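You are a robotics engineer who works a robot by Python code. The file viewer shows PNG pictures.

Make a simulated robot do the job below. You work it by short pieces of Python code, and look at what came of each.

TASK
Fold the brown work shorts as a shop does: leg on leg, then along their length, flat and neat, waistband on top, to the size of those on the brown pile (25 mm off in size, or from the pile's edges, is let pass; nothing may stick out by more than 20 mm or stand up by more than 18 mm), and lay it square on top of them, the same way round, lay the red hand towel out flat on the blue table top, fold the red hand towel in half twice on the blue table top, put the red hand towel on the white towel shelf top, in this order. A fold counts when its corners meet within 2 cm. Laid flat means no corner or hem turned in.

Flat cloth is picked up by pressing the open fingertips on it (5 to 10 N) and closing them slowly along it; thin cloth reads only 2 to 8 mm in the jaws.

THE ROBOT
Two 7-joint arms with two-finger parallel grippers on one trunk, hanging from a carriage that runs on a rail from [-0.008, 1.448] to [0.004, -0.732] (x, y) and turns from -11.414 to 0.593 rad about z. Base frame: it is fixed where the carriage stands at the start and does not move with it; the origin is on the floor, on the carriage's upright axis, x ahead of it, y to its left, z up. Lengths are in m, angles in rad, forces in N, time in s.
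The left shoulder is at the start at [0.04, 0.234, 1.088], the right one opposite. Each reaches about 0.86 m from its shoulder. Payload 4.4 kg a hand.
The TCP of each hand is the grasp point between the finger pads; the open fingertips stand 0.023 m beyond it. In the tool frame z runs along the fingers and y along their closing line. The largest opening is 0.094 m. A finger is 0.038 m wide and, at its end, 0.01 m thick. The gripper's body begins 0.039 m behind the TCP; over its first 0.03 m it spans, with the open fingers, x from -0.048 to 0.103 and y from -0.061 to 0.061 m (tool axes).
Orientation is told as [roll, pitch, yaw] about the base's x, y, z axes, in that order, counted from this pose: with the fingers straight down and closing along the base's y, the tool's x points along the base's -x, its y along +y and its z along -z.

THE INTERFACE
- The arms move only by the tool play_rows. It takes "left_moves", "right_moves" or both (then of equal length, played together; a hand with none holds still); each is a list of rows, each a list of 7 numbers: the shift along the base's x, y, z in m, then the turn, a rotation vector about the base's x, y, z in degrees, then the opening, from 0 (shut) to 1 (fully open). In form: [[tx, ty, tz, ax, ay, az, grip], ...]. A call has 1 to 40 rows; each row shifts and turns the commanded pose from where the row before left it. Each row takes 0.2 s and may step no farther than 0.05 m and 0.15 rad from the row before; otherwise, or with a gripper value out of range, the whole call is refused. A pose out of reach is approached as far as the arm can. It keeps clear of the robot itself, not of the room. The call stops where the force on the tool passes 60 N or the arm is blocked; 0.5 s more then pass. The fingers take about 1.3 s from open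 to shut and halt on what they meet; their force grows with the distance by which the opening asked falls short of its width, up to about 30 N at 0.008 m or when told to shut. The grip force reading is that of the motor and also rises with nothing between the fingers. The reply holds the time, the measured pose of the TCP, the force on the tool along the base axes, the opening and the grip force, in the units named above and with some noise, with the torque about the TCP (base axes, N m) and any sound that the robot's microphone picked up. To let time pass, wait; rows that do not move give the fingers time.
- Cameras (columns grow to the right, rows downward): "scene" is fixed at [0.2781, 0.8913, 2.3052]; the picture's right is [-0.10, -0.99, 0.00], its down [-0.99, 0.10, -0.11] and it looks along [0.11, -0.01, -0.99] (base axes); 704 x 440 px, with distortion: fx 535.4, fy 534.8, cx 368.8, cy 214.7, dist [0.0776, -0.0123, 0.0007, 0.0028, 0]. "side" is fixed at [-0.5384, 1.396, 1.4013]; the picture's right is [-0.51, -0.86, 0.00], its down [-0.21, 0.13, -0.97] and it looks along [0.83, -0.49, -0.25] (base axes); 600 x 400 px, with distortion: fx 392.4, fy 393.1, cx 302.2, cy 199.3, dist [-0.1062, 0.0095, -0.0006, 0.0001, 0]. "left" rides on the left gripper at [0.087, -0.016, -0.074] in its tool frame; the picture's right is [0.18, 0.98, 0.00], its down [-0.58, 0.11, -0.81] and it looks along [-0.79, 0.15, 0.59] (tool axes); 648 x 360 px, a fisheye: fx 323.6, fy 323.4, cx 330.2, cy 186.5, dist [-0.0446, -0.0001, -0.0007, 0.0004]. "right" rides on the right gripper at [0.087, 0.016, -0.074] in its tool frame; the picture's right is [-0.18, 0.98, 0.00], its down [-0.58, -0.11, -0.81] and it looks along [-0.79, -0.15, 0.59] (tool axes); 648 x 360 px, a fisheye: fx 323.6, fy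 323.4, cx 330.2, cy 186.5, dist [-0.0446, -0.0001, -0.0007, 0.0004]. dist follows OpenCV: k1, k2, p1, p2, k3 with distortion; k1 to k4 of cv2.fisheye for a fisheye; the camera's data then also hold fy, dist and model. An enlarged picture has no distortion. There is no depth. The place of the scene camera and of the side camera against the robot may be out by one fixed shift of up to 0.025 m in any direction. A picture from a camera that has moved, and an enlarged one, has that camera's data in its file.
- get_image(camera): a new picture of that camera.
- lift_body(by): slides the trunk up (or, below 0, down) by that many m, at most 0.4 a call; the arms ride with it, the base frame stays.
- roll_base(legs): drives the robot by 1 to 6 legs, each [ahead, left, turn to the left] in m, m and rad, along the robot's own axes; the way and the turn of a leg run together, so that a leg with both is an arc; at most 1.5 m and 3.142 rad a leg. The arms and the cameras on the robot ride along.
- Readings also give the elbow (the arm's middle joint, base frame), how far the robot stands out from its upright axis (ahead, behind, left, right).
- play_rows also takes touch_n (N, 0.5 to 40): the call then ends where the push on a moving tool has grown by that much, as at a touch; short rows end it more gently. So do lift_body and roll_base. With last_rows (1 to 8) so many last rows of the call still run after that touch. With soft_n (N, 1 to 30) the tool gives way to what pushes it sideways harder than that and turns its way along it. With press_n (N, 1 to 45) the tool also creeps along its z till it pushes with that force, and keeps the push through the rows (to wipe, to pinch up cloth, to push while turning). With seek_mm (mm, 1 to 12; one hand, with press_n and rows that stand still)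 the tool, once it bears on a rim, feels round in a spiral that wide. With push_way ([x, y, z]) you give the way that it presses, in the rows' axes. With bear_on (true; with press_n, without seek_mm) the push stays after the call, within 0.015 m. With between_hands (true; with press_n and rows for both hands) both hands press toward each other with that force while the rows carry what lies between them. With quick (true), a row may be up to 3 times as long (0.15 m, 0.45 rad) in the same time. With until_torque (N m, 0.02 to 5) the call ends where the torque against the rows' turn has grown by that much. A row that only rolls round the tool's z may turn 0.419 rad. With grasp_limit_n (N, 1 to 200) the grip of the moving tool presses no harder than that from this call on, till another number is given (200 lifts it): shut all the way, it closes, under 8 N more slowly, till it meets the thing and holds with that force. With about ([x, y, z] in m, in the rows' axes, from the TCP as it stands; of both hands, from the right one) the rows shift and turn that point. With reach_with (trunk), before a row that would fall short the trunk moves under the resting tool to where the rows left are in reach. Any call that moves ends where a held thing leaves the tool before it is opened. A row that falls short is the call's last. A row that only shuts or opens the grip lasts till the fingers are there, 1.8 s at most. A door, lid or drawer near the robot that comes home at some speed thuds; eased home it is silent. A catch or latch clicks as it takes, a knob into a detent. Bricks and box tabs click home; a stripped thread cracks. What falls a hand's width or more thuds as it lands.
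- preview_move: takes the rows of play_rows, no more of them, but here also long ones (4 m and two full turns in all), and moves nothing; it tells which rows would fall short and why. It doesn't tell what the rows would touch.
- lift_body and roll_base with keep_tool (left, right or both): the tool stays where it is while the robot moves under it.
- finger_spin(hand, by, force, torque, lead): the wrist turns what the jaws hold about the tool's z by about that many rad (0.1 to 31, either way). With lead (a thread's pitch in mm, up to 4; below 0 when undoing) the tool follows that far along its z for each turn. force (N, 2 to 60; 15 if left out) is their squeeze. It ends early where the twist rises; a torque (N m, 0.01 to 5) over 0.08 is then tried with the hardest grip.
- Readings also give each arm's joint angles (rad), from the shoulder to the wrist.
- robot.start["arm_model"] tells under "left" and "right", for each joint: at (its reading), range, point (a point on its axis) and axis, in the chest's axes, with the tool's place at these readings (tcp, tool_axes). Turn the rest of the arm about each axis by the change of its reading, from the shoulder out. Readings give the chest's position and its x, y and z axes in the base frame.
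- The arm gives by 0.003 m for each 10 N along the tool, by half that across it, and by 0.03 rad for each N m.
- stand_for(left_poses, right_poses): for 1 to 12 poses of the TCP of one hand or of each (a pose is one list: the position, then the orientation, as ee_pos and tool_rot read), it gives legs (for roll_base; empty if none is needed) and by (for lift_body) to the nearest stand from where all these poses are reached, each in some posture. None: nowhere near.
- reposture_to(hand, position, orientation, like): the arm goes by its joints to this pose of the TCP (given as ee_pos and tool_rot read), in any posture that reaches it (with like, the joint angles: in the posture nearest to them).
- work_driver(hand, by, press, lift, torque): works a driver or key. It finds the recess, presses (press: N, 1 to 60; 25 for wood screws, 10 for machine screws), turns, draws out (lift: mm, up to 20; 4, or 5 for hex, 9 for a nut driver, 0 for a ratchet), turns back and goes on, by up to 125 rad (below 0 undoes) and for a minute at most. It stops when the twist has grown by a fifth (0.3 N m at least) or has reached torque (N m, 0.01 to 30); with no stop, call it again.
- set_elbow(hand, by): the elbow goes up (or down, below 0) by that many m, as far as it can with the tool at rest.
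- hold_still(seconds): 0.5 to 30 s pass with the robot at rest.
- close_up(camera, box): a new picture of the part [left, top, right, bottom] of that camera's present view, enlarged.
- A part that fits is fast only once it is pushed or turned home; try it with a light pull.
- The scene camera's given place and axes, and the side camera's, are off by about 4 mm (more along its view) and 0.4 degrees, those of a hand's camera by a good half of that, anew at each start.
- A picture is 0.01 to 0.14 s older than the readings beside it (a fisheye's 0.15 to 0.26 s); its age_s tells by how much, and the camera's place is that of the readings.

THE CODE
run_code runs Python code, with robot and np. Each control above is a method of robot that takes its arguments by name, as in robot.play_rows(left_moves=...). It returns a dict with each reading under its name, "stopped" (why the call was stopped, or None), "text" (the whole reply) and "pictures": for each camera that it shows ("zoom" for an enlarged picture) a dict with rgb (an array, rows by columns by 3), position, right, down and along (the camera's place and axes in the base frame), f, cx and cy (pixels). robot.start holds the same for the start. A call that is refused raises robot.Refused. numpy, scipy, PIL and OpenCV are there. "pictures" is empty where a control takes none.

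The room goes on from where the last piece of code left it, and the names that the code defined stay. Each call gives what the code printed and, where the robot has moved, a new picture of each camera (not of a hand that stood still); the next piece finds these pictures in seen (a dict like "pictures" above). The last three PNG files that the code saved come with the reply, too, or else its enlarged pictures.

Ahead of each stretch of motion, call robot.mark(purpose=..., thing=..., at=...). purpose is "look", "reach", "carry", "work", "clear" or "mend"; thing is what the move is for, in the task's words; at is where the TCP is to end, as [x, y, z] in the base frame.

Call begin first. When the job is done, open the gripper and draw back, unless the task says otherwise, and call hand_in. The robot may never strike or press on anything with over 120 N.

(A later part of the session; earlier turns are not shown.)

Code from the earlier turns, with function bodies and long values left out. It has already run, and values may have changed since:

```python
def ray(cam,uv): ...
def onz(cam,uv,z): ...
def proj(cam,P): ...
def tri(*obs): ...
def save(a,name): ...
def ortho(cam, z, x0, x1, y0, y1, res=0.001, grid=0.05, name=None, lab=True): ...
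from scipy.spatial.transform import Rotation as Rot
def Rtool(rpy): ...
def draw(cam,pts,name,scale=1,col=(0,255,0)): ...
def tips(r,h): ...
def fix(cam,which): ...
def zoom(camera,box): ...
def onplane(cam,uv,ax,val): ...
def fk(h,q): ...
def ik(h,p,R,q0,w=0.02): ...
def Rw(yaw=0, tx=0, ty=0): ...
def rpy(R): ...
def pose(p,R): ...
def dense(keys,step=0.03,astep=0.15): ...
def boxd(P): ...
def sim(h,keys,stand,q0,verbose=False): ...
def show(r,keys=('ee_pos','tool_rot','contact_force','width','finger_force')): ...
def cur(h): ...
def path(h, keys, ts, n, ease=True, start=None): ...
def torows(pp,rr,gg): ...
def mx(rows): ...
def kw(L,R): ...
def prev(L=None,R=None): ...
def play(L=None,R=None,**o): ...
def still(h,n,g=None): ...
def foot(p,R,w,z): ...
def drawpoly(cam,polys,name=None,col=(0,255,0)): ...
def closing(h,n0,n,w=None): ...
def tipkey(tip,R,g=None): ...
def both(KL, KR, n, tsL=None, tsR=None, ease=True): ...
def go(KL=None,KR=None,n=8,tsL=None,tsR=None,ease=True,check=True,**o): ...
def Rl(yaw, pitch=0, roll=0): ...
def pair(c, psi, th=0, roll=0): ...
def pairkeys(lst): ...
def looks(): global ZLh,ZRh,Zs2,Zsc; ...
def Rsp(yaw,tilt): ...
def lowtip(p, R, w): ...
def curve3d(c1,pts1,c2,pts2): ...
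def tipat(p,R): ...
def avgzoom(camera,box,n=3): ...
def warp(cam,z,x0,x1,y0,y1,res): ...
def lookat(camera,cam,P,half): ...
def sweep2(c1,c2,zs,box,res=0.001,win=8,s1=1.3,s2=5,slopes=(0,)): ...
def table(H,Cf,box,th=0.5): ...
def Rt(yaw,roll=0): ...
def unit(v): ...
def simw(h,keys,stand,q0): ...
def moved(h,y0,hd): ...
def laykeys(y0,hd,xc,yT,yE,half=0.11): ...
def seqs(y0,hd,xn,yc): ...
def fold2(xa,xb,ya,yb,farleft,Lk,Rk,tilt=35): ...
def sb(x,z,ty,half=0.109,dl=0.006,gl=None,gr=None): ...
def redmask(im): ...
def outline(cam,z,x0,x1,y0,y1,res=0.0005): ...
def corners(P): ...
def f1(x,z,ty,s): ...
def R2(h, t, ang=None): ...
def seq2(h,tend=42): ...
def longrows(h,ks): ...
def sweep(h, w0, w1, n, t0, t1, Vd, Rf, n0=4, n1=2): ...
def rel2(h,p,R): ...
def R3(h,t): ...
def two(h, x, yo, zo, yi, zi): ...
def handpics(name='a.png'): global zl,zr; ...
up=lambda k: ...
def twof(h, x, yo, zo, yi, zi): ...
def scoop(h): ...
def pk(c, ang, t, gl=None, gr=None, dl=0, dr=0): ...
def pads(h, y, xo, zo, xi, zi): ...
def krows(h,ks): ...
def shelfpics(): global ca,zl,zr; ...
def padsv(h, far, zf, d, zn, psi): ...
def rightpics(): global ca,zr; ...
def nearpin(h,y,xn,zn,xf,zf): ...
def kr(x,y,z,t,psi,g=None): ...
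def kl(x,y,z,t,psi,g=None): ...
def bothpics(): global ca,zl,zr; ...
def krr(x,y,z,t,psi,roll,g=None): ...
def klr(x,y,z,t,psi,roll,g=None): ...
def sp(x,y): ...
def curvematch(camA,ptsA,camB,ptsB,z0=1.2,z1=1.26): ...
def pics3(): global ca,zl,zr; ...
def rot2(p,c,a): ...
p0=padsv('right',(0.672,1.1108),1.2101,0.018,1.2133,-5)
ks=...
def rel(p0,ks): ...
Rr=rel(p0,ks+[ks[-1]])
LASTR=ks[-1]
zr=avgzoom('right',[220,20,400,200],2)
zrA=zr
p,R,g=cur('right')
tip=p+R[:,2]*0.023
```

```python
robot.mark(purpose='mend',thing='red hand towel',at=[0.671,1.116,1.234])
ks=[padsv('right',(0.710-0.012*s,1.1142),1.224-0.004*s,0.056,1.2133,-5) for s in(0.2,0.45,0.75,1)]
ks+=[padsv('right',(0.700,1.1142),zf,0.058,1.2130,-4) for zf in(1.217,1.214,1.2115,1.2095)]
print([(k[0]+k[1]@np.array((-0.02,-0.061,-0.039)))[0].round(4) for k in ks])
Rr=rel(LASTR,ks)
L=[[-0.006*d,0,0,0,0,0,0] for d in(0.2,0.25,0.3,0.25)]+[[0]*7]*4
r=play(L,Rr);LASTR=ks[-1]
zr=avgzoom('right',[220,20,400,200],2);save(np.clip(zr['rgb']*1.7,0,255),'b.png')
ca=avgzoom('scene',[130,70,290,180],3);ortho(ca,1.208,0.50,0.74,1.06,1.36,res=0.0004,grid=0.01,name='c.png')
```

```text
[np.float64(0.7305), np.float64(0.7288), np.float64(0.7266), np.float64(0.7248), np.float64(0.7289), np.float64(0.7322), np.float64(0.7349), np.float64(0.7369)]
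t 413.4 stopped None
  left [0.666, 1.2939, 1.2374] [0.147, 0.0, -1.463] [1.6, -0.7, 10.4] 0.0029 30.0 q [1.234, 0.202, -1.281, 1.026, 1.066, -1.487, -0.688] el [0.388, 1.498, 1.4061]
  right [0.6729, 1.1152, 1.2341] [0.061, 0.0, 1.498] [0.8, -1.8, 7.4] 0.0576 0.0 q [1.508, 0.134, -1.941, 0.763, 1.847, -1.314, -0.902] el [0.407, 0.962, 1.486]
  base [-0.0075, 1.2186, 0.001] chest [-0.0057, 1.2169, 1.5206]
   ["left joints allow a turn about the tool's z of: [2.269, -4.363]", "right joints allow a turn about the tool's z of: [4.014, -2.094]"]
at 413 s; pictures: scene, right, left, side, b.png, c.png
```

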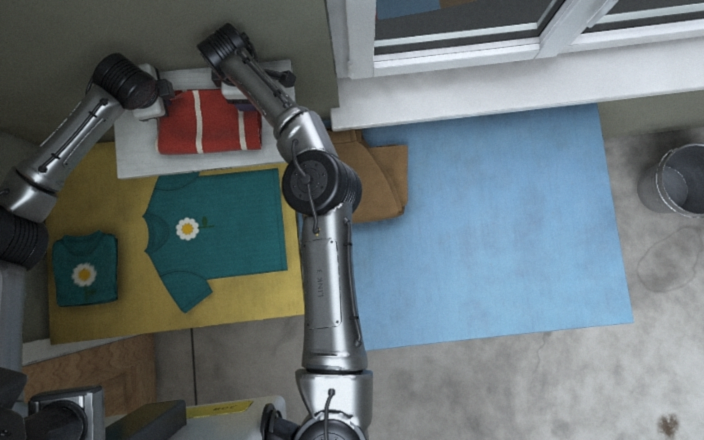

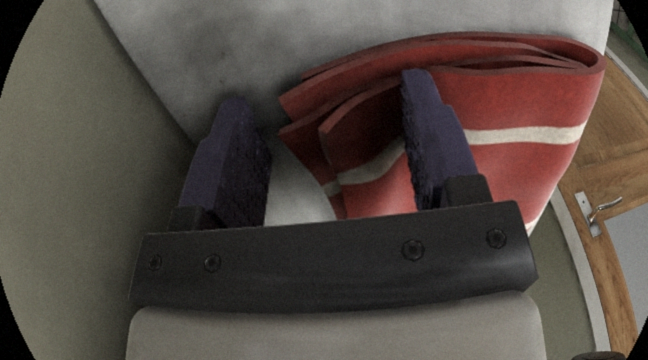

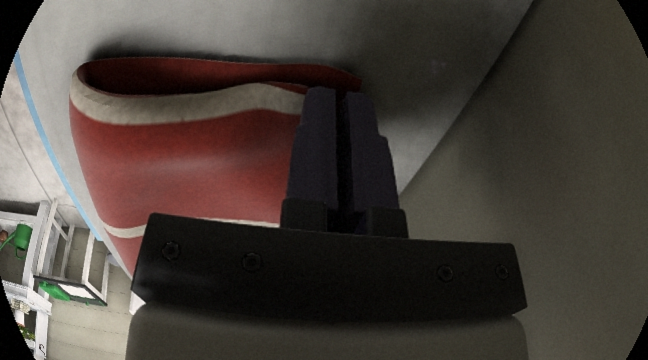

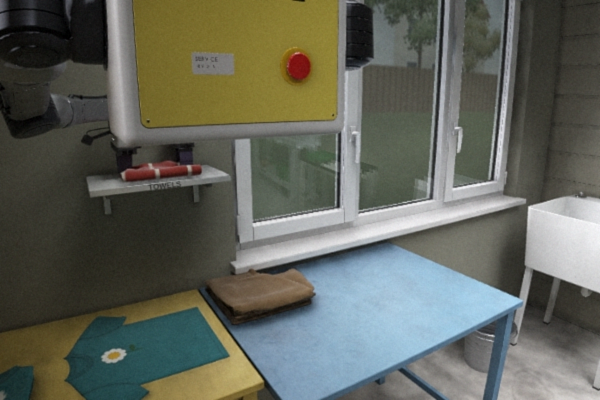

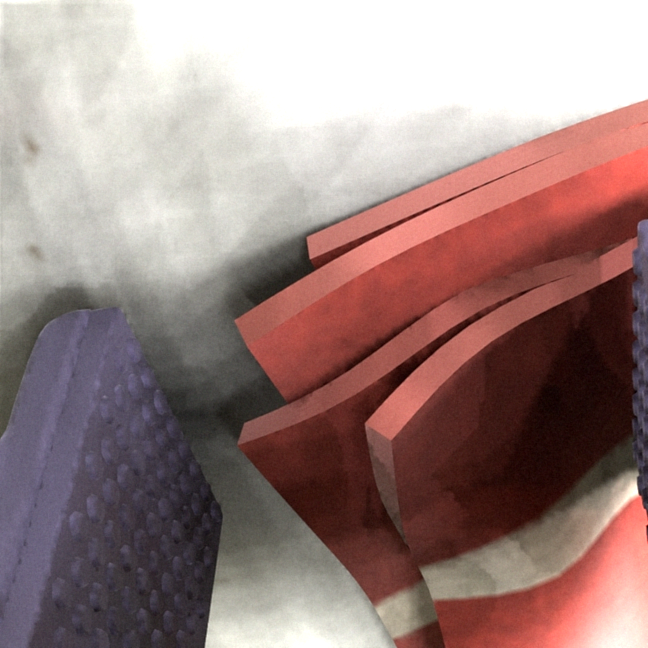

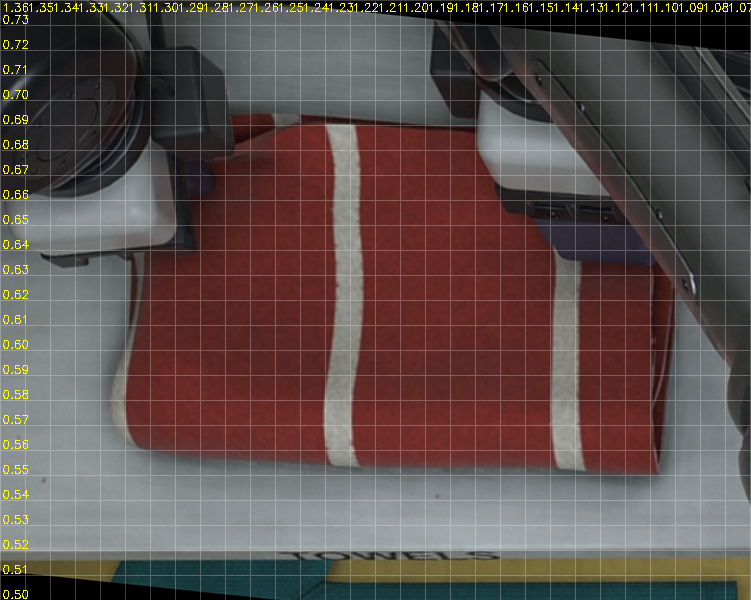

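```python
zrB=zr;print(zr['position'])
for nm,uv,zs in [('L1 top',(310,260),(1.2015,1.204)),('L1 bot',(307,237),(1.1975,1.2)),('L2 top',(246,350),(1.205,1.207,1.211)),('L3 top',(239,445),(1.209,1.211,1.214,1.218)),('L2 hem cross',(286,403),(1.205,1.207)),('L4 top',(391,440),(1.22,1.224,1.228)),('L3 stripe',(375,605),(1.21,1.214,1.218)),('L3 stripe b',(394,640),(1.21,1.214,1.218))]:
    print(nm,[onz(zr,uv,z).round(4).tolist() for z in zs])
p,R,g=cur('right');tip=p+R[:,2]*0.023
print('far',tip-R[:,1]*0.0288,'near',tip+R[:,1]*0.0288)
# two views, with the cloth's rigid shift taken from L1
a1=onz(zrA,(322,198),1.1985);b1=onz(zrB,(307,237),1.1985);print('shift',b1-a1)
cA=dict(zrA);cA['position']=np.array(zrA['position'])+(b1-a1)
for nm,ua,ub in[('L2',(242,299),(246,350)),('L3',(232,392),(239,445)),('L4',(355,419),(391,440)),('L3s',(370,560),(375,605))]:print(nm,tri((cA,ua),(zrB,ub)))
```

```text
[0.6542 1.0297 1.3087]
L1 top [[0.6772, 1.098, 1.2015], [0.6767, 1.0964, 1.204]]
L1 bot [[0.6774, 1.0974, 1.1975], [0.6769, 1.0959, 1.2]]
L2 top [[0.6886, 1.1058, 1.205], [0.6879, 1.1043, 1.207], [0.6866, 1.1014, 1.211]]
L3 top [[0.6941, 1.1174, 1.209], [0.6933, 1.1157, 1.211], [0.6921, 1.113, 1.214], [0.6905, 1.1095, 1.218]]
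L2 hem cross [[0.6868, 1.1157, 1.205], [0.6862, 1.114, 1.207]]
L4 top [[0.672, 1.1127, 1.22], [0.6712, 1.1089, 1.224], [0.6704, 1.1052, 1.228]]
L3 stripe [[0.6864, 1.1569, 1.21], [0.6851, 1.1518, 1.214], [0.6838, 1.1466, 1.218]]
L3 stripe b [[0.6861, 1.1677, 1.21], [0.6848, 1.1621, 1.214], [0.6835, 1.1565, 1.218]]
far [0.7002 1.1132 1.2094] near [0.6428 1.1174 1.2129]
shift [-0.0121 -0.0006  0.    ]
L2 (array([0.686 , 1.1001, 1.2128]), [0.0001, 0.0001])
L3 (array([0.6911, 1.1111, 1.2169]), [0.0004, 0.0004])
L4 (array([0.6713, 1.1098, 1.2247]), [0.0011, 0.0011])
L3s (array([0.6854, 1.1531, 1.2131]), [0.0001, 0.0001])
at 413 s; pictures: none, as the robot has not moved
```

```python
def arc(g,zf,zn=1.2130,xn=0.642,yn=1.1183,ps=-4):
    d=np.sqrt(g*g-(zf-zn)**2);u=np.array([np.cos(np.radians(ps)),np.sin(np.radians(ps))])
    return padsv('right',np.array([xn,yn])+u*d,zf,d,zn,ps)
print(LASTR[0],arc(LASTR[2],1.2095)[0],LASTR[2])
ks=[arc(0.0545,1.2100),arc(0.051,1.2104),arc(0.0475,1.2108),arc(0.0475,1.2112),arc(0.0475,1.2112),arc(0.044,1.2155),arc(0.044,1.2195),arc(0.0405,1.2215),arc(0.037,1.2215),arc(0.037,1.2215)]
robot.mark(purpose='mend',thing='red hand towel',at=[float(x) for x in ks[-1][0]])
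r=play(None,rel(LASTR,ks));LASTR=ks[-1]
zr=avgzoom('right',[220,20,400,200],2);save(np.clip(zr['rgb']*1.7,0,255),'b.png')
```

```text
[0.6725 1.1161 1.2342] [0.6723 1.1162 1.2342] 0.058105507484230795
t 415.4 stopped None
  left [0.6656, 1.2938, 1.2374] [0.145, 0.0, -1.463] [-0.3, -1.3, 9.4] 0.0029 30.0 q [1.234, 0.204, -1.281, 1.028, 1.066, -1.489, -0.686] el [0.388, 1.498, 1.4061]
  right [0.6566, 1.1168, 1.2408] [-0.234, 0.003, 1.496] [2.0, -1.3, 7.6] 0.0356 0.1 q [1.63, 0.265, -2.079, 1.206, 1.593, -1.014, -0.518] el [0.402, 0.911, 1.527]
  base [-0.0075, 1.2186, 0.001] chest [-0.0056, 1.2168, 1.5202]
   ["right joints allow a turn about the tool's z of: [3.491, -2.443]"]
at 415 s; pictures: scene, right, side, b.png
```

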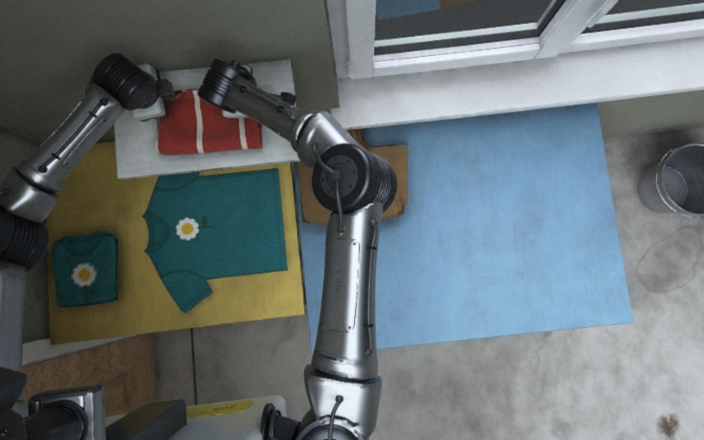

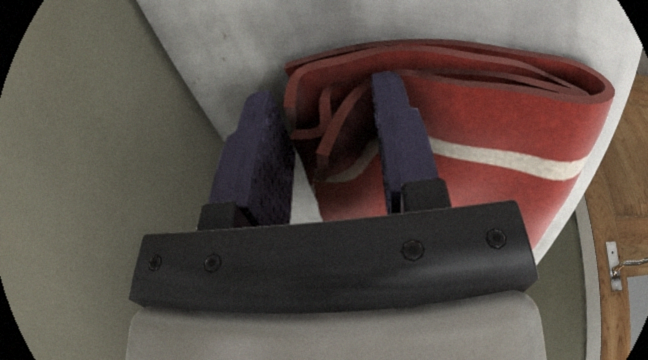

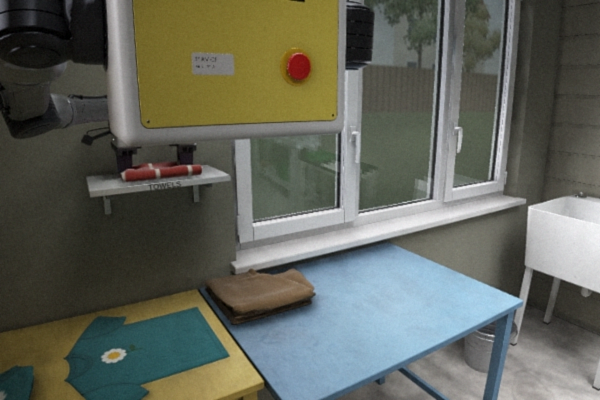

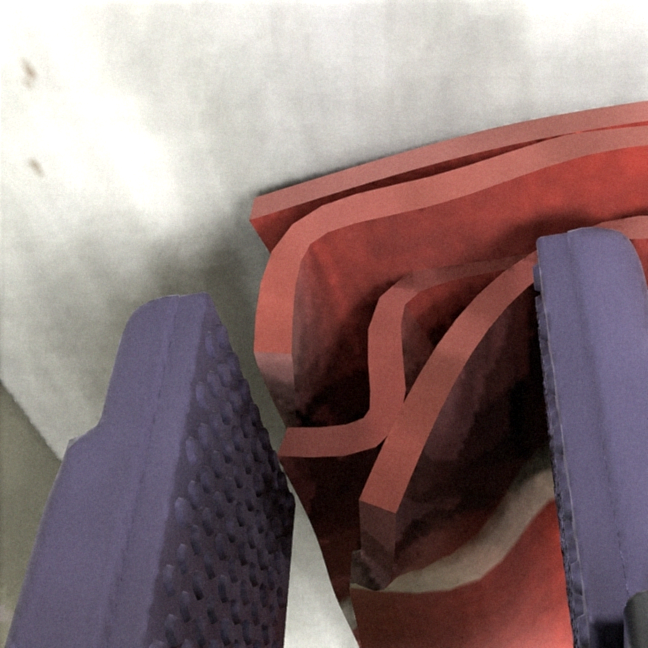

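```python
def ony(c,uv,y):
    d=ray(c,uv)[0];return (c['position']+d*(y-c['position'][1])/d[1]).round(4)
for nm,uv,ys in [('L2 tip',(275,353),(1.098,1.101,1.105)),('L2 bend',(295,235),(1.098,1.101)),('L3 tip',(284,443),(1.108,1.111,1.115)),('L3 knee',(385,432),(1.108,1.111)),('L3 foot',(395,290),(1.106,1.109)),('L4 tip',(380,505),(1.105,1.11))]:
    print(nm,[ony(zr,uv,y).tolist() for y in ys])
p,R,g=cur('right');tip=p+R[:,2]*0.023
for s in(-0.019,-0.01,0,0.019):
    P=tip-R[:,1]*0.0178-R[:,0]*s;print(P.round(4),proj(zr,P).round())
```

```text
L2 tip [[0.6685, 1.098, 1.2295], [0.6709, 1.101, 1.2258], [0.6741, 1.105, 1.2209]]
L2 bend [[0.6731, 1.098, 1.2072], [0.6757, 1.101, 1.2025]]
L3 tip [[0.67, 1.108, 1.2334], [0.6721, 1.111, 1.2304], [0.6749, 1.115, 1.2263]]
L3 knee [[0.6577, 1.108, 1.232], [0.6593, 1.111, 1.2289]]
L3 foot [[0.6617, 1.106, 1.2088], [0.6635, 1.109, 1.2047]]
L4 tip [[0.6539, 1.105, 1.2456], [0.6565, 1.11, 1.2412]]
[0.6778 1.0961 1.2226] [[216. 305.]]
[0.6784 1.1051 1.2226] [[240. 364.]]
[0.6792 1.1151 1.2226] [[264. 423.]]
[0.6806 1.134  1.2225] [[302. 517.]]
at 415 s; pictures: none, as the robot has not moved
```

```python
ks=[arc(0.037,1.225,1.2135),arc(0.037,1.229,1.2143),arc(0.037,1.2325,1.215),arc(0.037,1.2325,1.215)]
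print(robot.preview_move(right_moves=rel(LASTR,ks))['text'])
r=play(None,rel(LASTR,ks));LASTR=ks[-1]
zr=avgzoom('right',[220,20,400,200],2);save(np.clip(zr['rgb']*1.7,0,255),'b.png')
```

```text
every row is in reach
t 416.5 stopped None
  left [0.6655, 1.2937, 1.2371] [0.145, 0.002, -1.463] [0.5, -1.6, 10.0] 0.0029 30.1 q [1.243, 0.204, -1.304, 1.025, 1.084, -1.477, -0.681] el [0.388, 1.498, 1.409]
  right [0.6485, 1.1173, 1.245] [-0.497, 0.002, 1.496] [-0.6, 0.1, 10.0] 0.0355 0.1 q [1.676, 0.311, -2.15, 1.426, 1.197, -0.902, -0.133] el [0.398, 0.894, 1.543]
  base [-0.0075, 1.2186, 0.001] chest [-0.0057, 1.2169, 1.5216]
   ["right joints allow a turn about the tool's z of: [4.363, -2.967]"]
at 417 s; pictures: scene, right, side, b.png
```

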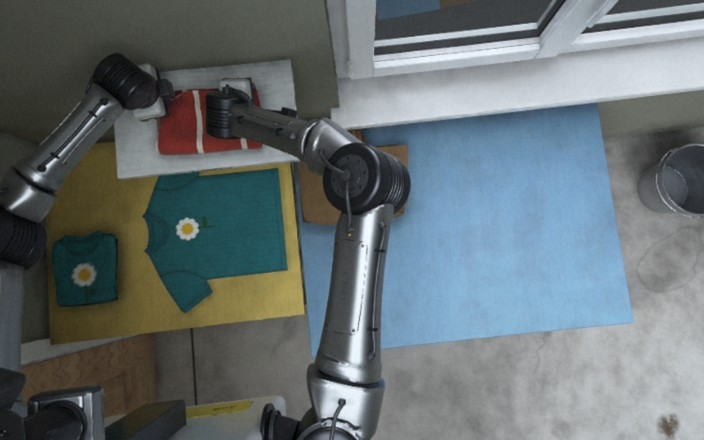

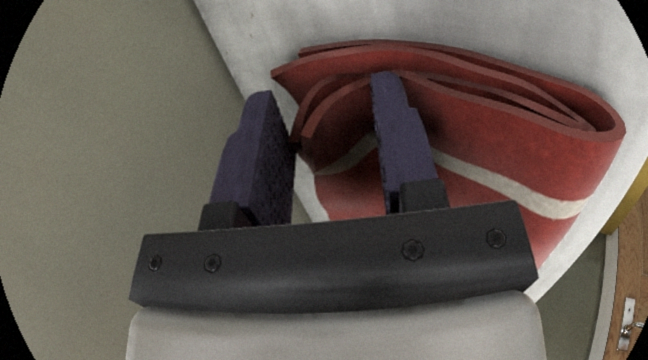

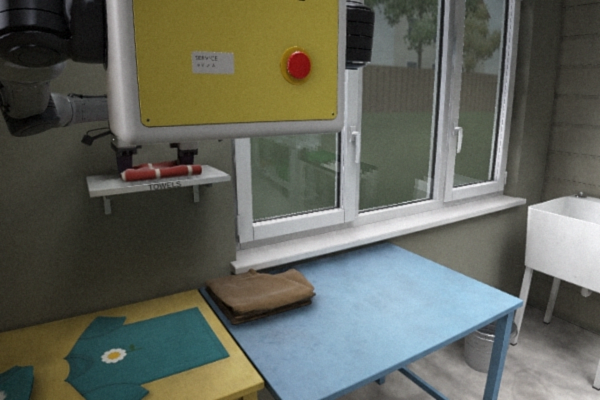

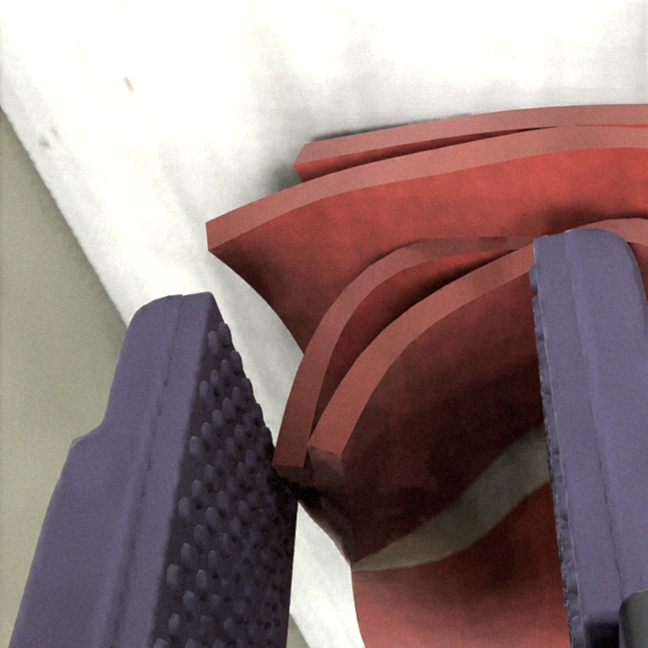

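```python
ks=[arc(0.033,1.2285,1.2148),arc(0.029,1.2245,1.2143),arc(0.025,1.221,1.214),arc(0.021,1.2185,1.2137),arc(0.017,1.2168,1.2136),arc(0.013,1.2158,1.2136),arc(0.009,1.2151,1.2137)]
kk=arc(0.007,1.2149,1.2138);ks+=[(kk[0],kk[1],0.0)]*2
r=play(None,rel(LASTR,ks));LASTR=ks[-1]
zr=avgzoom('right',[220,20,400,200],2);save(np.clip(zr['rgb']*1.7,0,255),'b.png')
```

```text
t 418.6 stopped None
  left [0.6652, 1.2936, 1.2373] [0.145, 0.0, -1.464] [-0.8, -2.6, 10.3] 0.0029 30.4 q [1.243, 0.206, -1.304, 1.028, 1.084, -1.478, -0.681] el [0.388, 1.499, 1.409]
  right [0.644, 1.1174, 1.2375] [-0.164, 0.003, 1.494] [0.9, -0.2, 8.3] 0.0104 21.0 q [1.604, 0.279, -2.032, 1.211, 1.62, -1.077, -0.545] el [0.402, 0.907, 1.52]
  base [-0.0075, 1.2186, 0.001] chest [-0.0057, 1.2169, 1.5215]
   ["right joints allow a turn about the tool's z of: [3.491, -2.443]"]
at 419 s; pictures: scene, right, side, b.png
```

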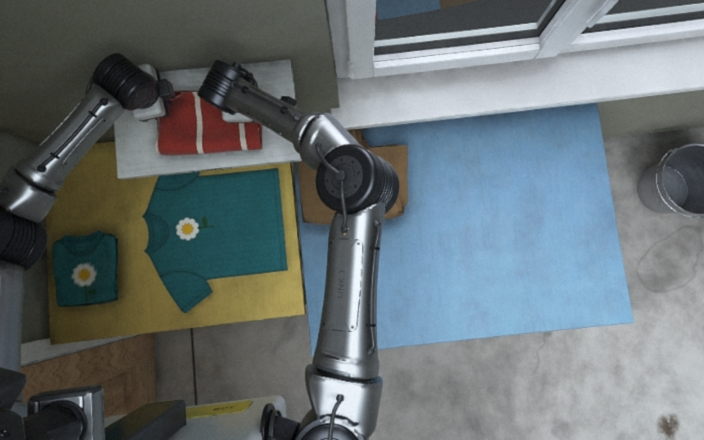

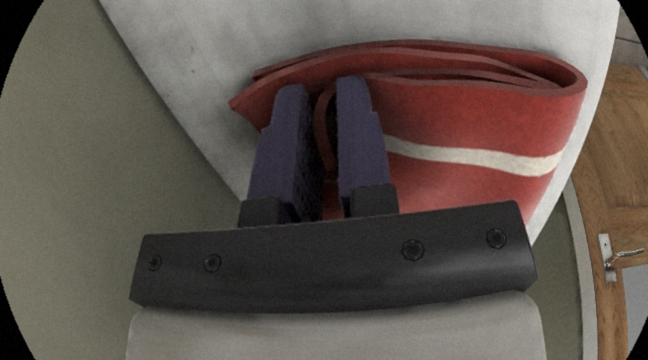

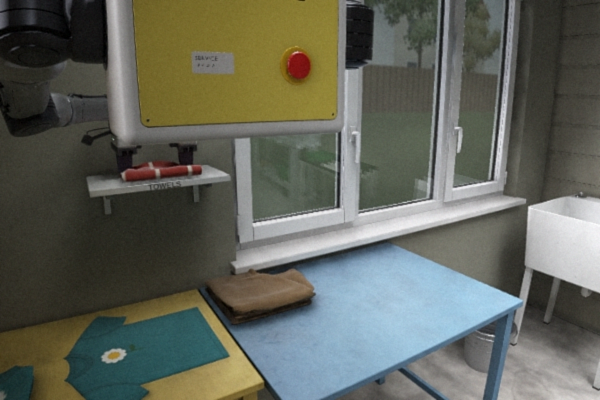

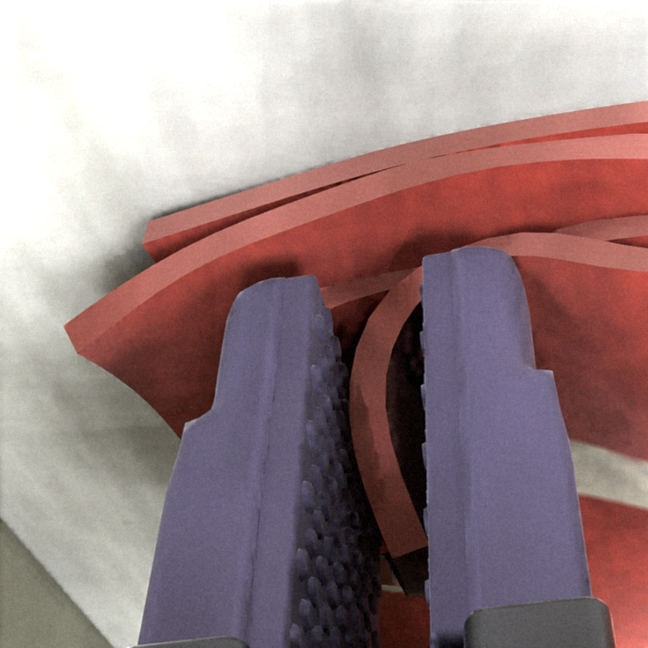

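```python
z1=avgzoom('right',[270,60,370,230],3);save(np.clip(z1['rgb']*3.0,0,255),'a.png')
cb=avgzoom('scene',[185,72,265,122],5);save(np.clip(cb['rgb']*1.7,0,255),'b.png')
cs=avgzoom('side',[150,135,215,178],4);save(np.clip(cs['rgb']*1.7,0,255),'c.png')
```

```text
at 419 s; pictures: a.png, b.png, c.png
```

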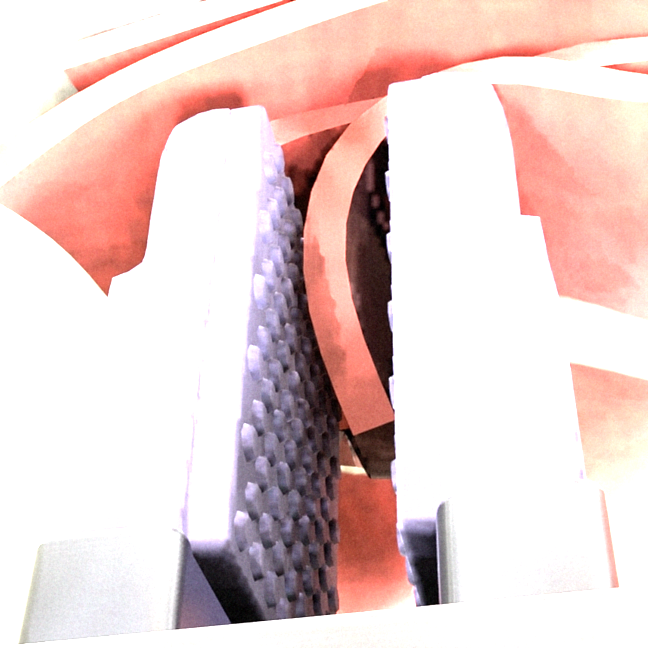

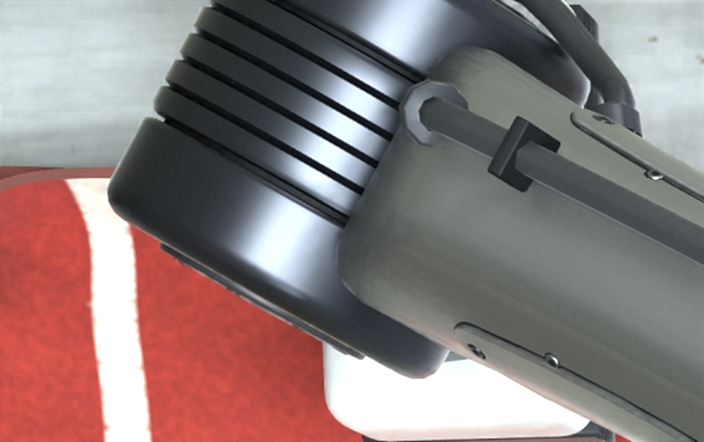

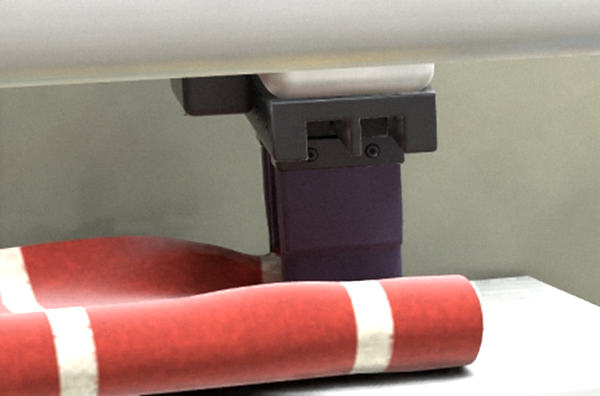

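```python
k1=krr(0.6475,1.1165,1.2235,9.5,-4,0);k2=krr(0.648,1.111,1.231,10,-4,0)
robot.mark(purpose='mend',thing='red hand towel',at=[float(x) for x in k2[0]])
r=go(None,[k1,k2],n=6,tsR=[0.5,1])
zr=avgzoom('right',[220,20,400,200],2);save(np.clip(zr['rgb']*1.7,0,255),'b.png')
ca=avgzoom('scene',[130,70,290,180],3);ortho(ca,1.208,0.50,0.74,1.06,1.36,res=0.0004,grid=0.01,name='c.png')
```

```text
t 420.7 stopped None
  left [0.6649, 1.2937, 1.2372] [0.145, 0.0, -1.463] [1.2, -2.6, 10.7] 0.0029 29.9 q [1.243, 0.206, -1.304, 1.026, 1.084, -1.477, -0.681] el [0.388, 1.499, 1.409]
  right [0.6411, 1.1109, 1.2485] [-0.173, 0.002, 1.503] [-1.2, -0.7, 1.2] 0.0104 20.6 q [1.625, 0.307, -2.026, 1.251, 1.609, -1.082, -0.539] el [0.399, 0.896, 1.528]
  base [-0.0075, 1.2186, 0.001] chest [-0.0061, 1.2169, 1.5215]
   ["right joints allow a turn about the tool's z of: [3.491, -2.443]"]
at 421 s; pictures: scene, right, side, b.png, c.png
```

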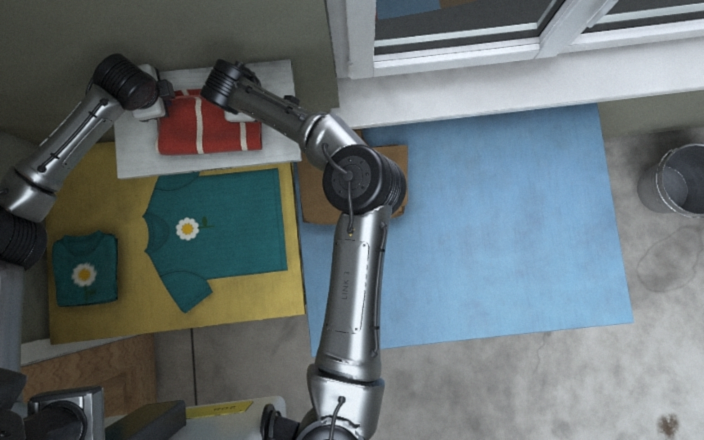

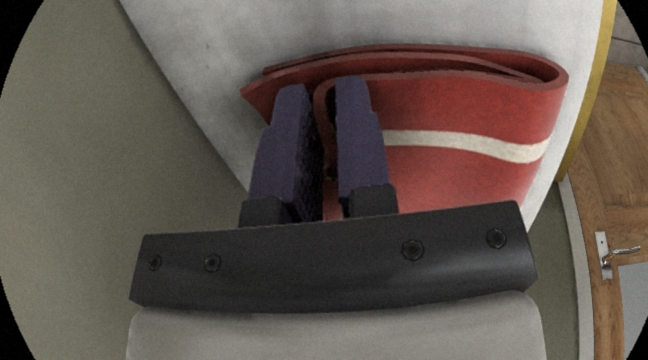

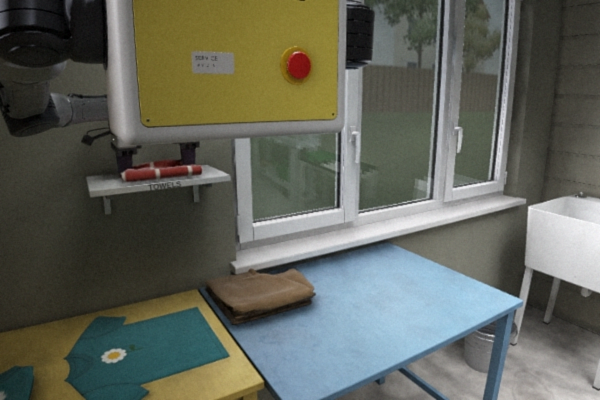

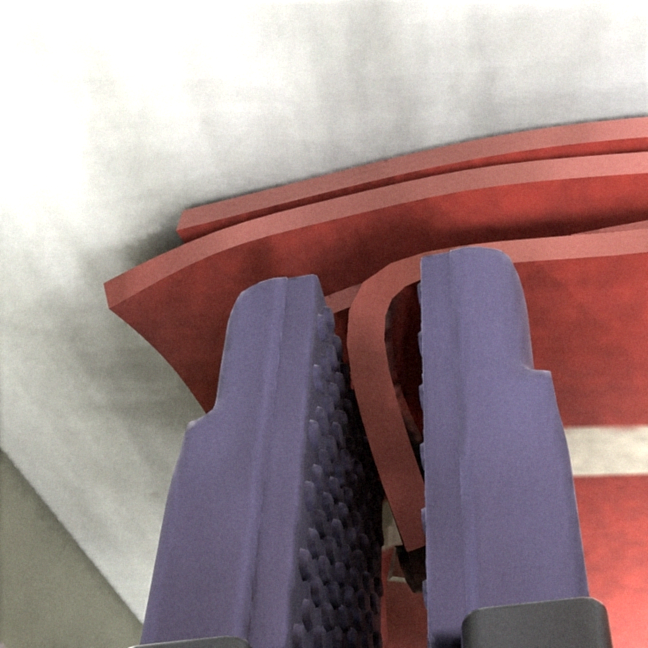

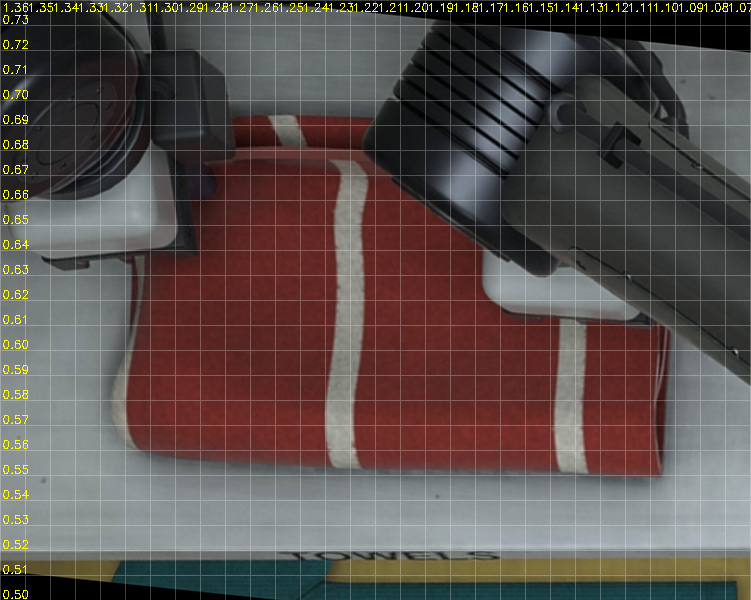

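```python
XN,YN=0.6395,1.1068
a2=lambda g,zf,zn:arc(g,zf,zn,XN,YN,-4)
kd=a2(0.0104,1.2155,1.2138)
ks=[(kd[0]+[0,0.001,0.011],kd[1],0.0),(kd[0]+[0,0,0.007],kd[1],0.0),(kd[0]+[0,0,0.003],kd[1],0.0),(kd[0],kd[1],0.0),(kd[0],kd[1],0.0)]
ks+=[a2(0.014,1.2166,1.2137),a2(0.018,1.2183,1.2137),a2(0.022,1.2203,1.2138),a2(0.026,1.2228,1.214),a2(0.030,1.2255,1.2143),a2(0.035,1.228,1.2146),a2(0.041,1.2285,1.2146),a2(0.048,1.228,1.2144),a2(0.056,1.227,1.214),a2(0.056,1.227,1.214)]
robot.mark(purpose='mend',thing='red hand towel',at=[float(x) for x in ks[-1][0]])
r=play(None,krows('right',ks));LASTR=ks[-1]
zr=avgzoom('right',[220,20,400,200],2);save(np.clip(zr['rgb']*1.7,0,255),'b.png');zrA=zr
```

```text
t 423.9 stopped None
  left [0.665, 1.2936, 1.2371] [0.145, 0.0, -1.463] [-0.2, -2.8, 9.0] 0.0029 29.4 q [1.243, 0.206, -1.309, 1.025, 1.087, -1.471, -0.679] el [0.388, 1.499, 1.411]
  right [0.6615, 1.1048, 1.245] [-0.232, -0.002, 1.501] [-3.0, -1.6, 3.7] 0.0563 0.9 q [1.62, 0.29, -2.054, 1.192, 1.59, -1.021, -0.559] el [0.401, 0.903, 1.527]
  base [-0.0075, 1.2186, 0.001] chest [-0.0061, 1.2169, 1.5233]
   ["right joints allow a turn about the tool's z of: [3.491, -2.443]"]
at 424 s; pictures: scene, right, side, b.png
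```

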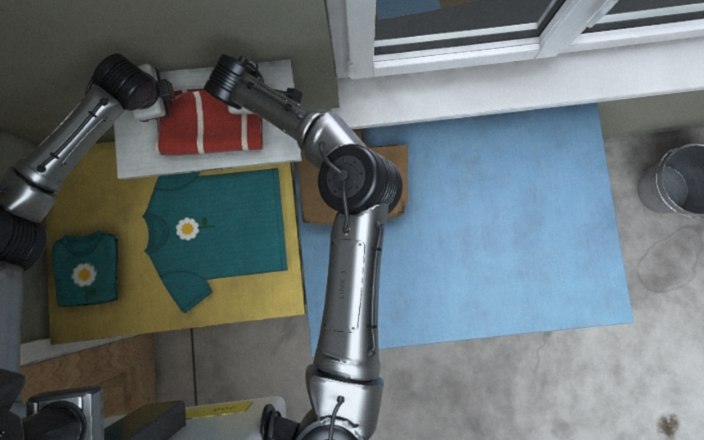

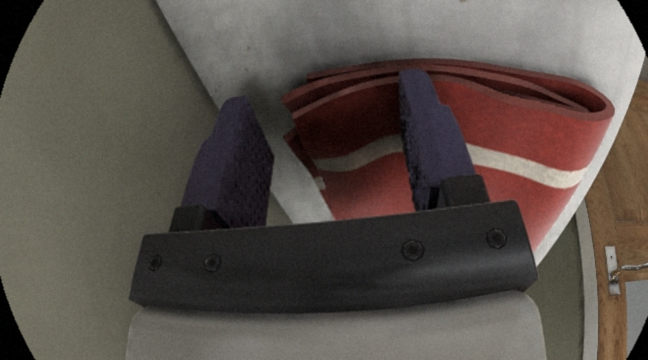

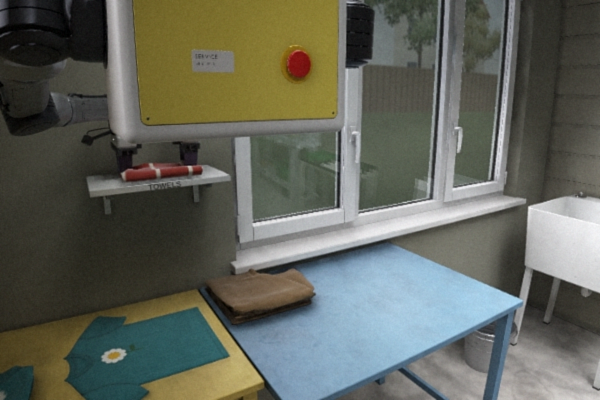

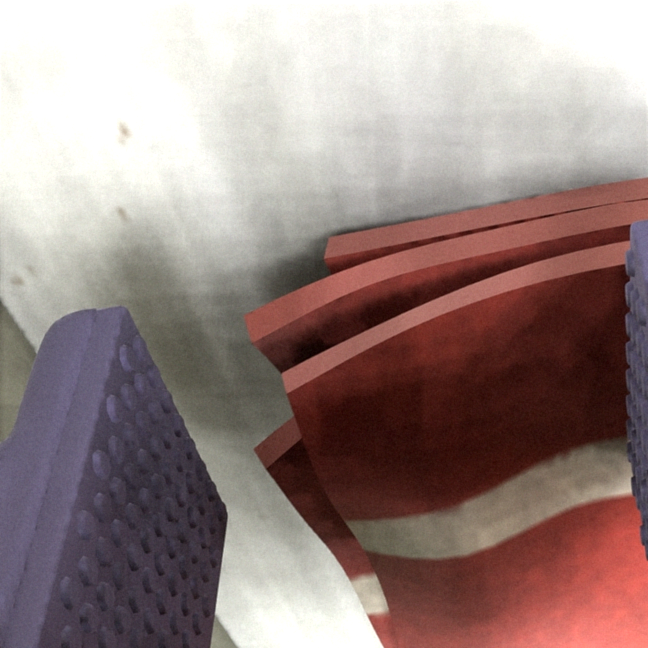

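```python
print(zr['position'])
for nm,uv,zs in [('L1 top',(324,262),(1.2015,1.204)),('L1 bot',(328,237),(1.1975,1.2)),('L2 top',(250,343),(1.205,1.207,1.211)),('L3 top',(267,469),(1.209,1.211,1.214,1.218)),('L4 top',(286,392),(1.213,1.216,1.22,1.224)),('L3 stripe',(351,580),(1.21,1.214,1.218)),('L3 stripe b',(367,615),(1.21,1.214,1.218)),('L4 stripe',(343,519),(1.214,1.218,1.222)),('L4 stripe b',(363,550),(1.214,1.218,1.222))]:
    print(nm,[onz(zr,uv,z).round(4).tolist() for z in zs])
zq=avgzoom('right',[270,70,350,210],3);save(np.clip(zq['rgb']*2.2,0,255),'a.png')
```

```text
[0.6219 1.0206 1.3129]
L1 top [[0.6806, 1.0974, 1.2015], [0.6793, 1.0957, 1.204]]
L1 bot [[0.6808, 1.0962, 1.1975], [0.6795, 1.0946, 1.2]]
L2 top [[0.6953, 1.1079, 1.205], [0.694, 1.1063, 1.207], [0.6913, 1.103, 1.211]]
L3 top [[0.7004, 1.1311, 1.209], [0.6989, 1.129, 1.211], [0.6966, 1.1258, 1.214], [0.6936, 1.1216, 1.218]]
L4 top [[0.6878, 1.1106, 1.213], [0.6858, 1.1079, 1.216], [0.6832, 1.1043, 1.22], [0.6806, 1.1007, 1.224]]
L3 stripe [[0.694, 1.1605, 1.21], [0.6912, 1.155, 1.214], [0.6884, 1.1496, 1.218]]
L3 stripe b [[0.6942, 1.1719, 1.21], [0.6914, 1.166, 1.214], [0.6886, 1.1602, 1.218]]
L4 stripe [[0.6873, 1.138, 1.214], [0.6847, 1.1332, 1.218], [0.682, 1.1285, 1.222]]
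L4 stripe b [[0.6862, 1.1462, 1.214], [0.6836, 1.1411, 1.218], [0.681, 1.136, 1.222]]
at 424 s; pictures: a.png
```

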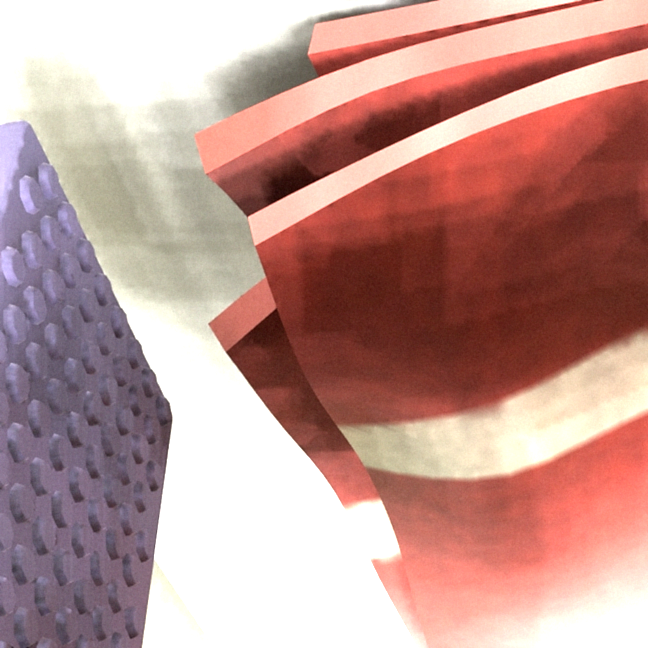

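```python
p,R,g=cur('left');tip=p+R[:,2]*0.023;print(tip)
def arcL(g,zf,zn,xn,yn,ps):
    d=np.sqrt(g*g-(zf-zn)**2);u=np.array([np.cos(np.radians(ps)),np.sin(np.radians(ps))])
    return padsv('left',np.array([xn,yn])+u*d,zf,d,zn,ps)
xn,yn=tip[0]-0.002,tip[1];z0=tip[2]
ks=[arcL(0.004,z0+0.0016,z0+0.001,xn,yn,6),arcL(0.009,z0+0.0035,z0+0.002,xn,yn,6),arcL(0.016,z0+0.006,z0+0.0028,xn,yn,6),arcL(0.025,z0+0.0095,z0+0.0035,xn,yn,6),arcL(0.035,z0+0.013,z0+0.004,xn,yn,6),arcL(0.042,z0+0.016,z0+0.005,xn,yn,6)]
ks[0]=(ks[0][0],ks[0][1],0.0)
e=ks[-1];ks+=[(e[0]+[-0.001,0,0.006],e[1],e[2]),(e[0]+[-0.003,0,0.015],e[1],e[2]),(e[0]+[-0.006,0,0.024],e[1],e[2]),(e[0]+[-0.008,0,0.030],e[1],e[2])]
robot.mark(purpose='clear',thing='red hand towel',at=[float(x) for x in ks[-1][0]])
r=play(krows('left',ks),None)
zl=avgzoom('left',[240,20,440,200],2);save(np.clip(zl['rgb']*2.0,0,255),'a.png')
zr=avgzoom('right',[220,20,400,200],2);save(np.clip(zr['rgb']*1.7,0,255),'b.png')
ca=avgzoom('scene',[130,70,290,180],3);ortho(ca,1.208,0.50,0.74,1.06,1.36,res=0.0004,grid=0.01,name='c.png')
```

```text
[0.6683 1.294  1.2143]
t 426.2 stopped None
  left [0.671, 1.2962, 1.272] [0.255, 0.005, -1.47] [0.0, -1.7, 0.2] 0.0418 0.0 q [1.278, 0.244, -1.306, 1.127, 1.025, -1.47, -0.628] el [0.39, 1.513, 1.424]
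  right [0.6612, 1.1048, 1.2448] [-0.234, -0.002, 1.501] [-1.1, -1.9, 3.3] 0.0562 0.1 q [1.62, 0.29, -2.054, 1.192, 1.588, -1.021, -0.557] el [0.401, 0.903, 1.527]
  base [-0.0075, 1.2186, 0.001] chest [-0.0066, 1.2169, 1.5233]
   ["left joints allow a turn about the tool's z of: [2.443, -4.363]"]
at 426 s; pictures: scene, left, side, a.png, b.png, c.png
```

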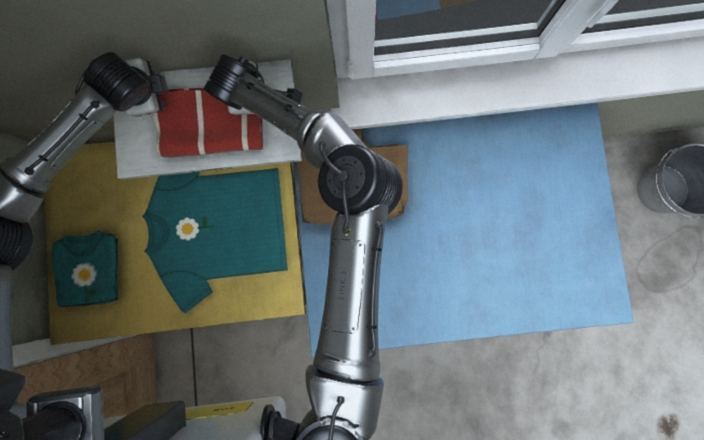

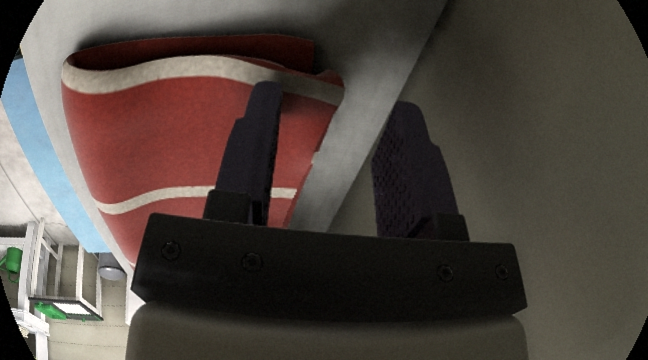

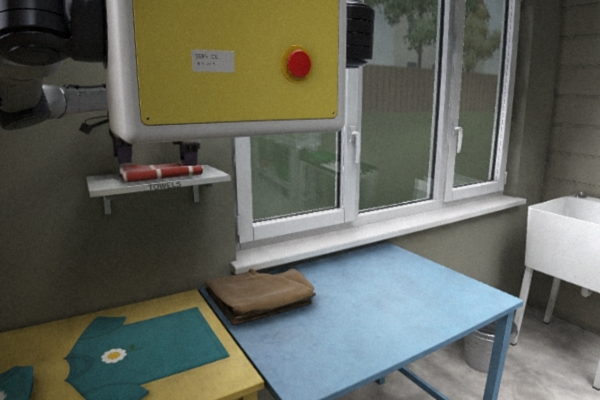

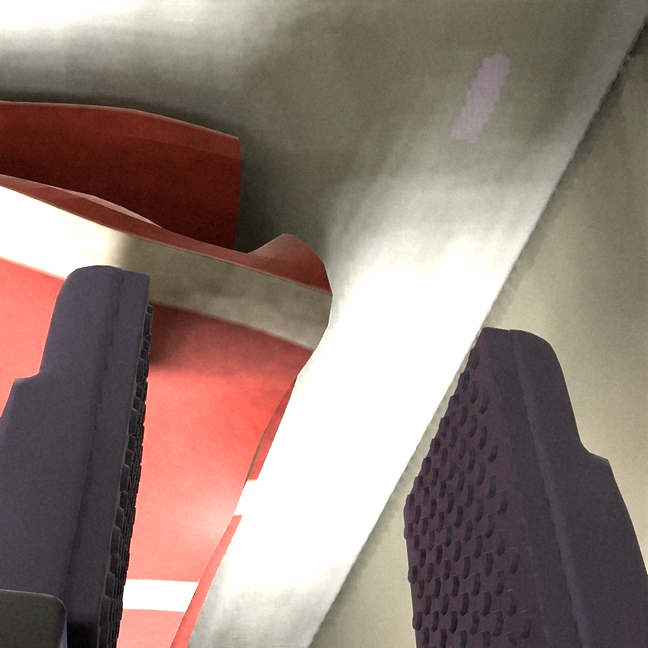

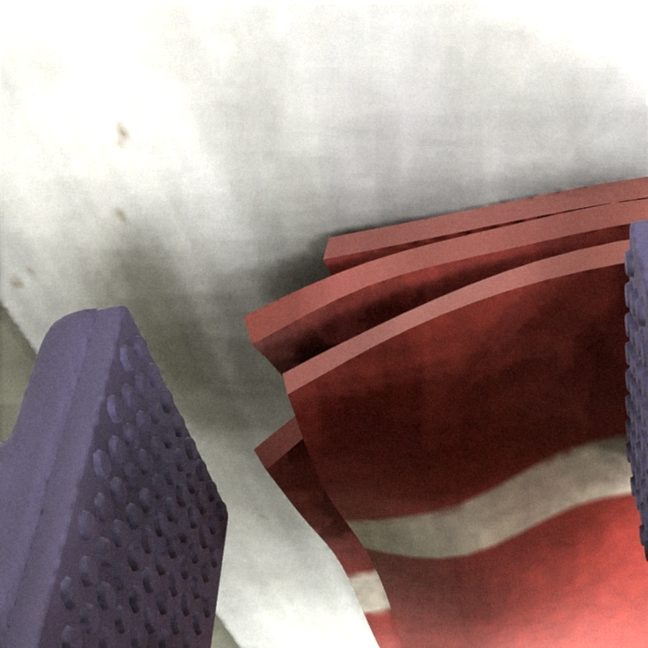

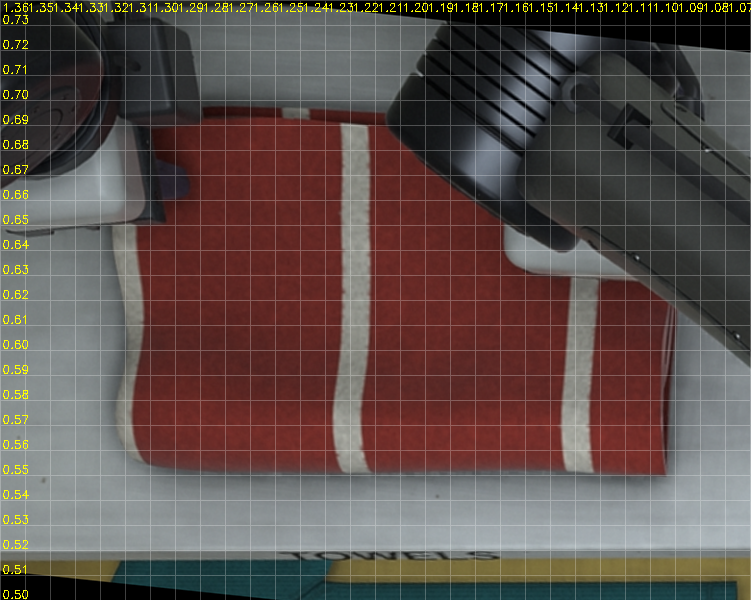

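```python
print(zl['position'])
for nm,uv,zs in [('lower-left',(240,140),(1.203,1.206,1.21)),('stripe out at hem',(331,295),(1.215,1.22,1.225,1.23)),('stripe in at hem',(311,351),(1.215,1.22,1.225,1.23)),('loop',(288,235),(1.205,1.21,1.215)),('loop2',(325,265),(1.21,1.215,1.22)),('L3 s2',(250,481),(1.21,1.215,1.22)),('L4 s2',(197,583),(1.215,1.22,1.225))]:
    print(nm,[onz(zl,uv,z).round(4).tolist() for z in zs])
zq=avgzoom('left',[285,25,375,115],3);save(np.clip(zq['rgb']*3.0,0,255),'a.png')
cs=avgzoom('side',[112,148,182,195],4);save(np.clip(cs['rgb']*1.6,0,255),'c.png')
```

```text
[0.6286 1.3784 1.3418]
lower-left [[0.6783, 1.3071, 1.203], [0.6773, 1.3086, 1.206], [0.6758, 1.3107, 1.21]]
stripe out at hem [[0.6978, 1.2875, 1.215], [0.6951, 1.2911, 1.22], [0.6924, 1.2947, 1.225], [0.6896, 1.2982, 1.23]]
stripe in at hem [[0.6981, 1.2745, 1.215], [0.6953, 1.2786, 1.22], [0.6926, 1.2827, 1.225], [0.6898, 1.2868, 1.23]]
loop [[0.6907, 1.2922, 1.205], [0.6884, 1.2954, 1.21], [0.6862, 1.2985, 1.215]]
loop2 [[0.6972, 1.2902, 1.21], [0.6946, 1.2935, 1.215], [0.692, 1.2969, 1.22]]
L3 s2 [[0.6979, 1.2318, 1.21], [0.6952, 1.2373, 1.215], [0.6926, 1.2429, 1.22]]
L4 s2 [[0.691, 1.199, 1.215], [0.6885, 1.206, 1.22], [0.6861, 1.2131, 1.225]]
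at 426 s; pictures: a.png, c.png
```

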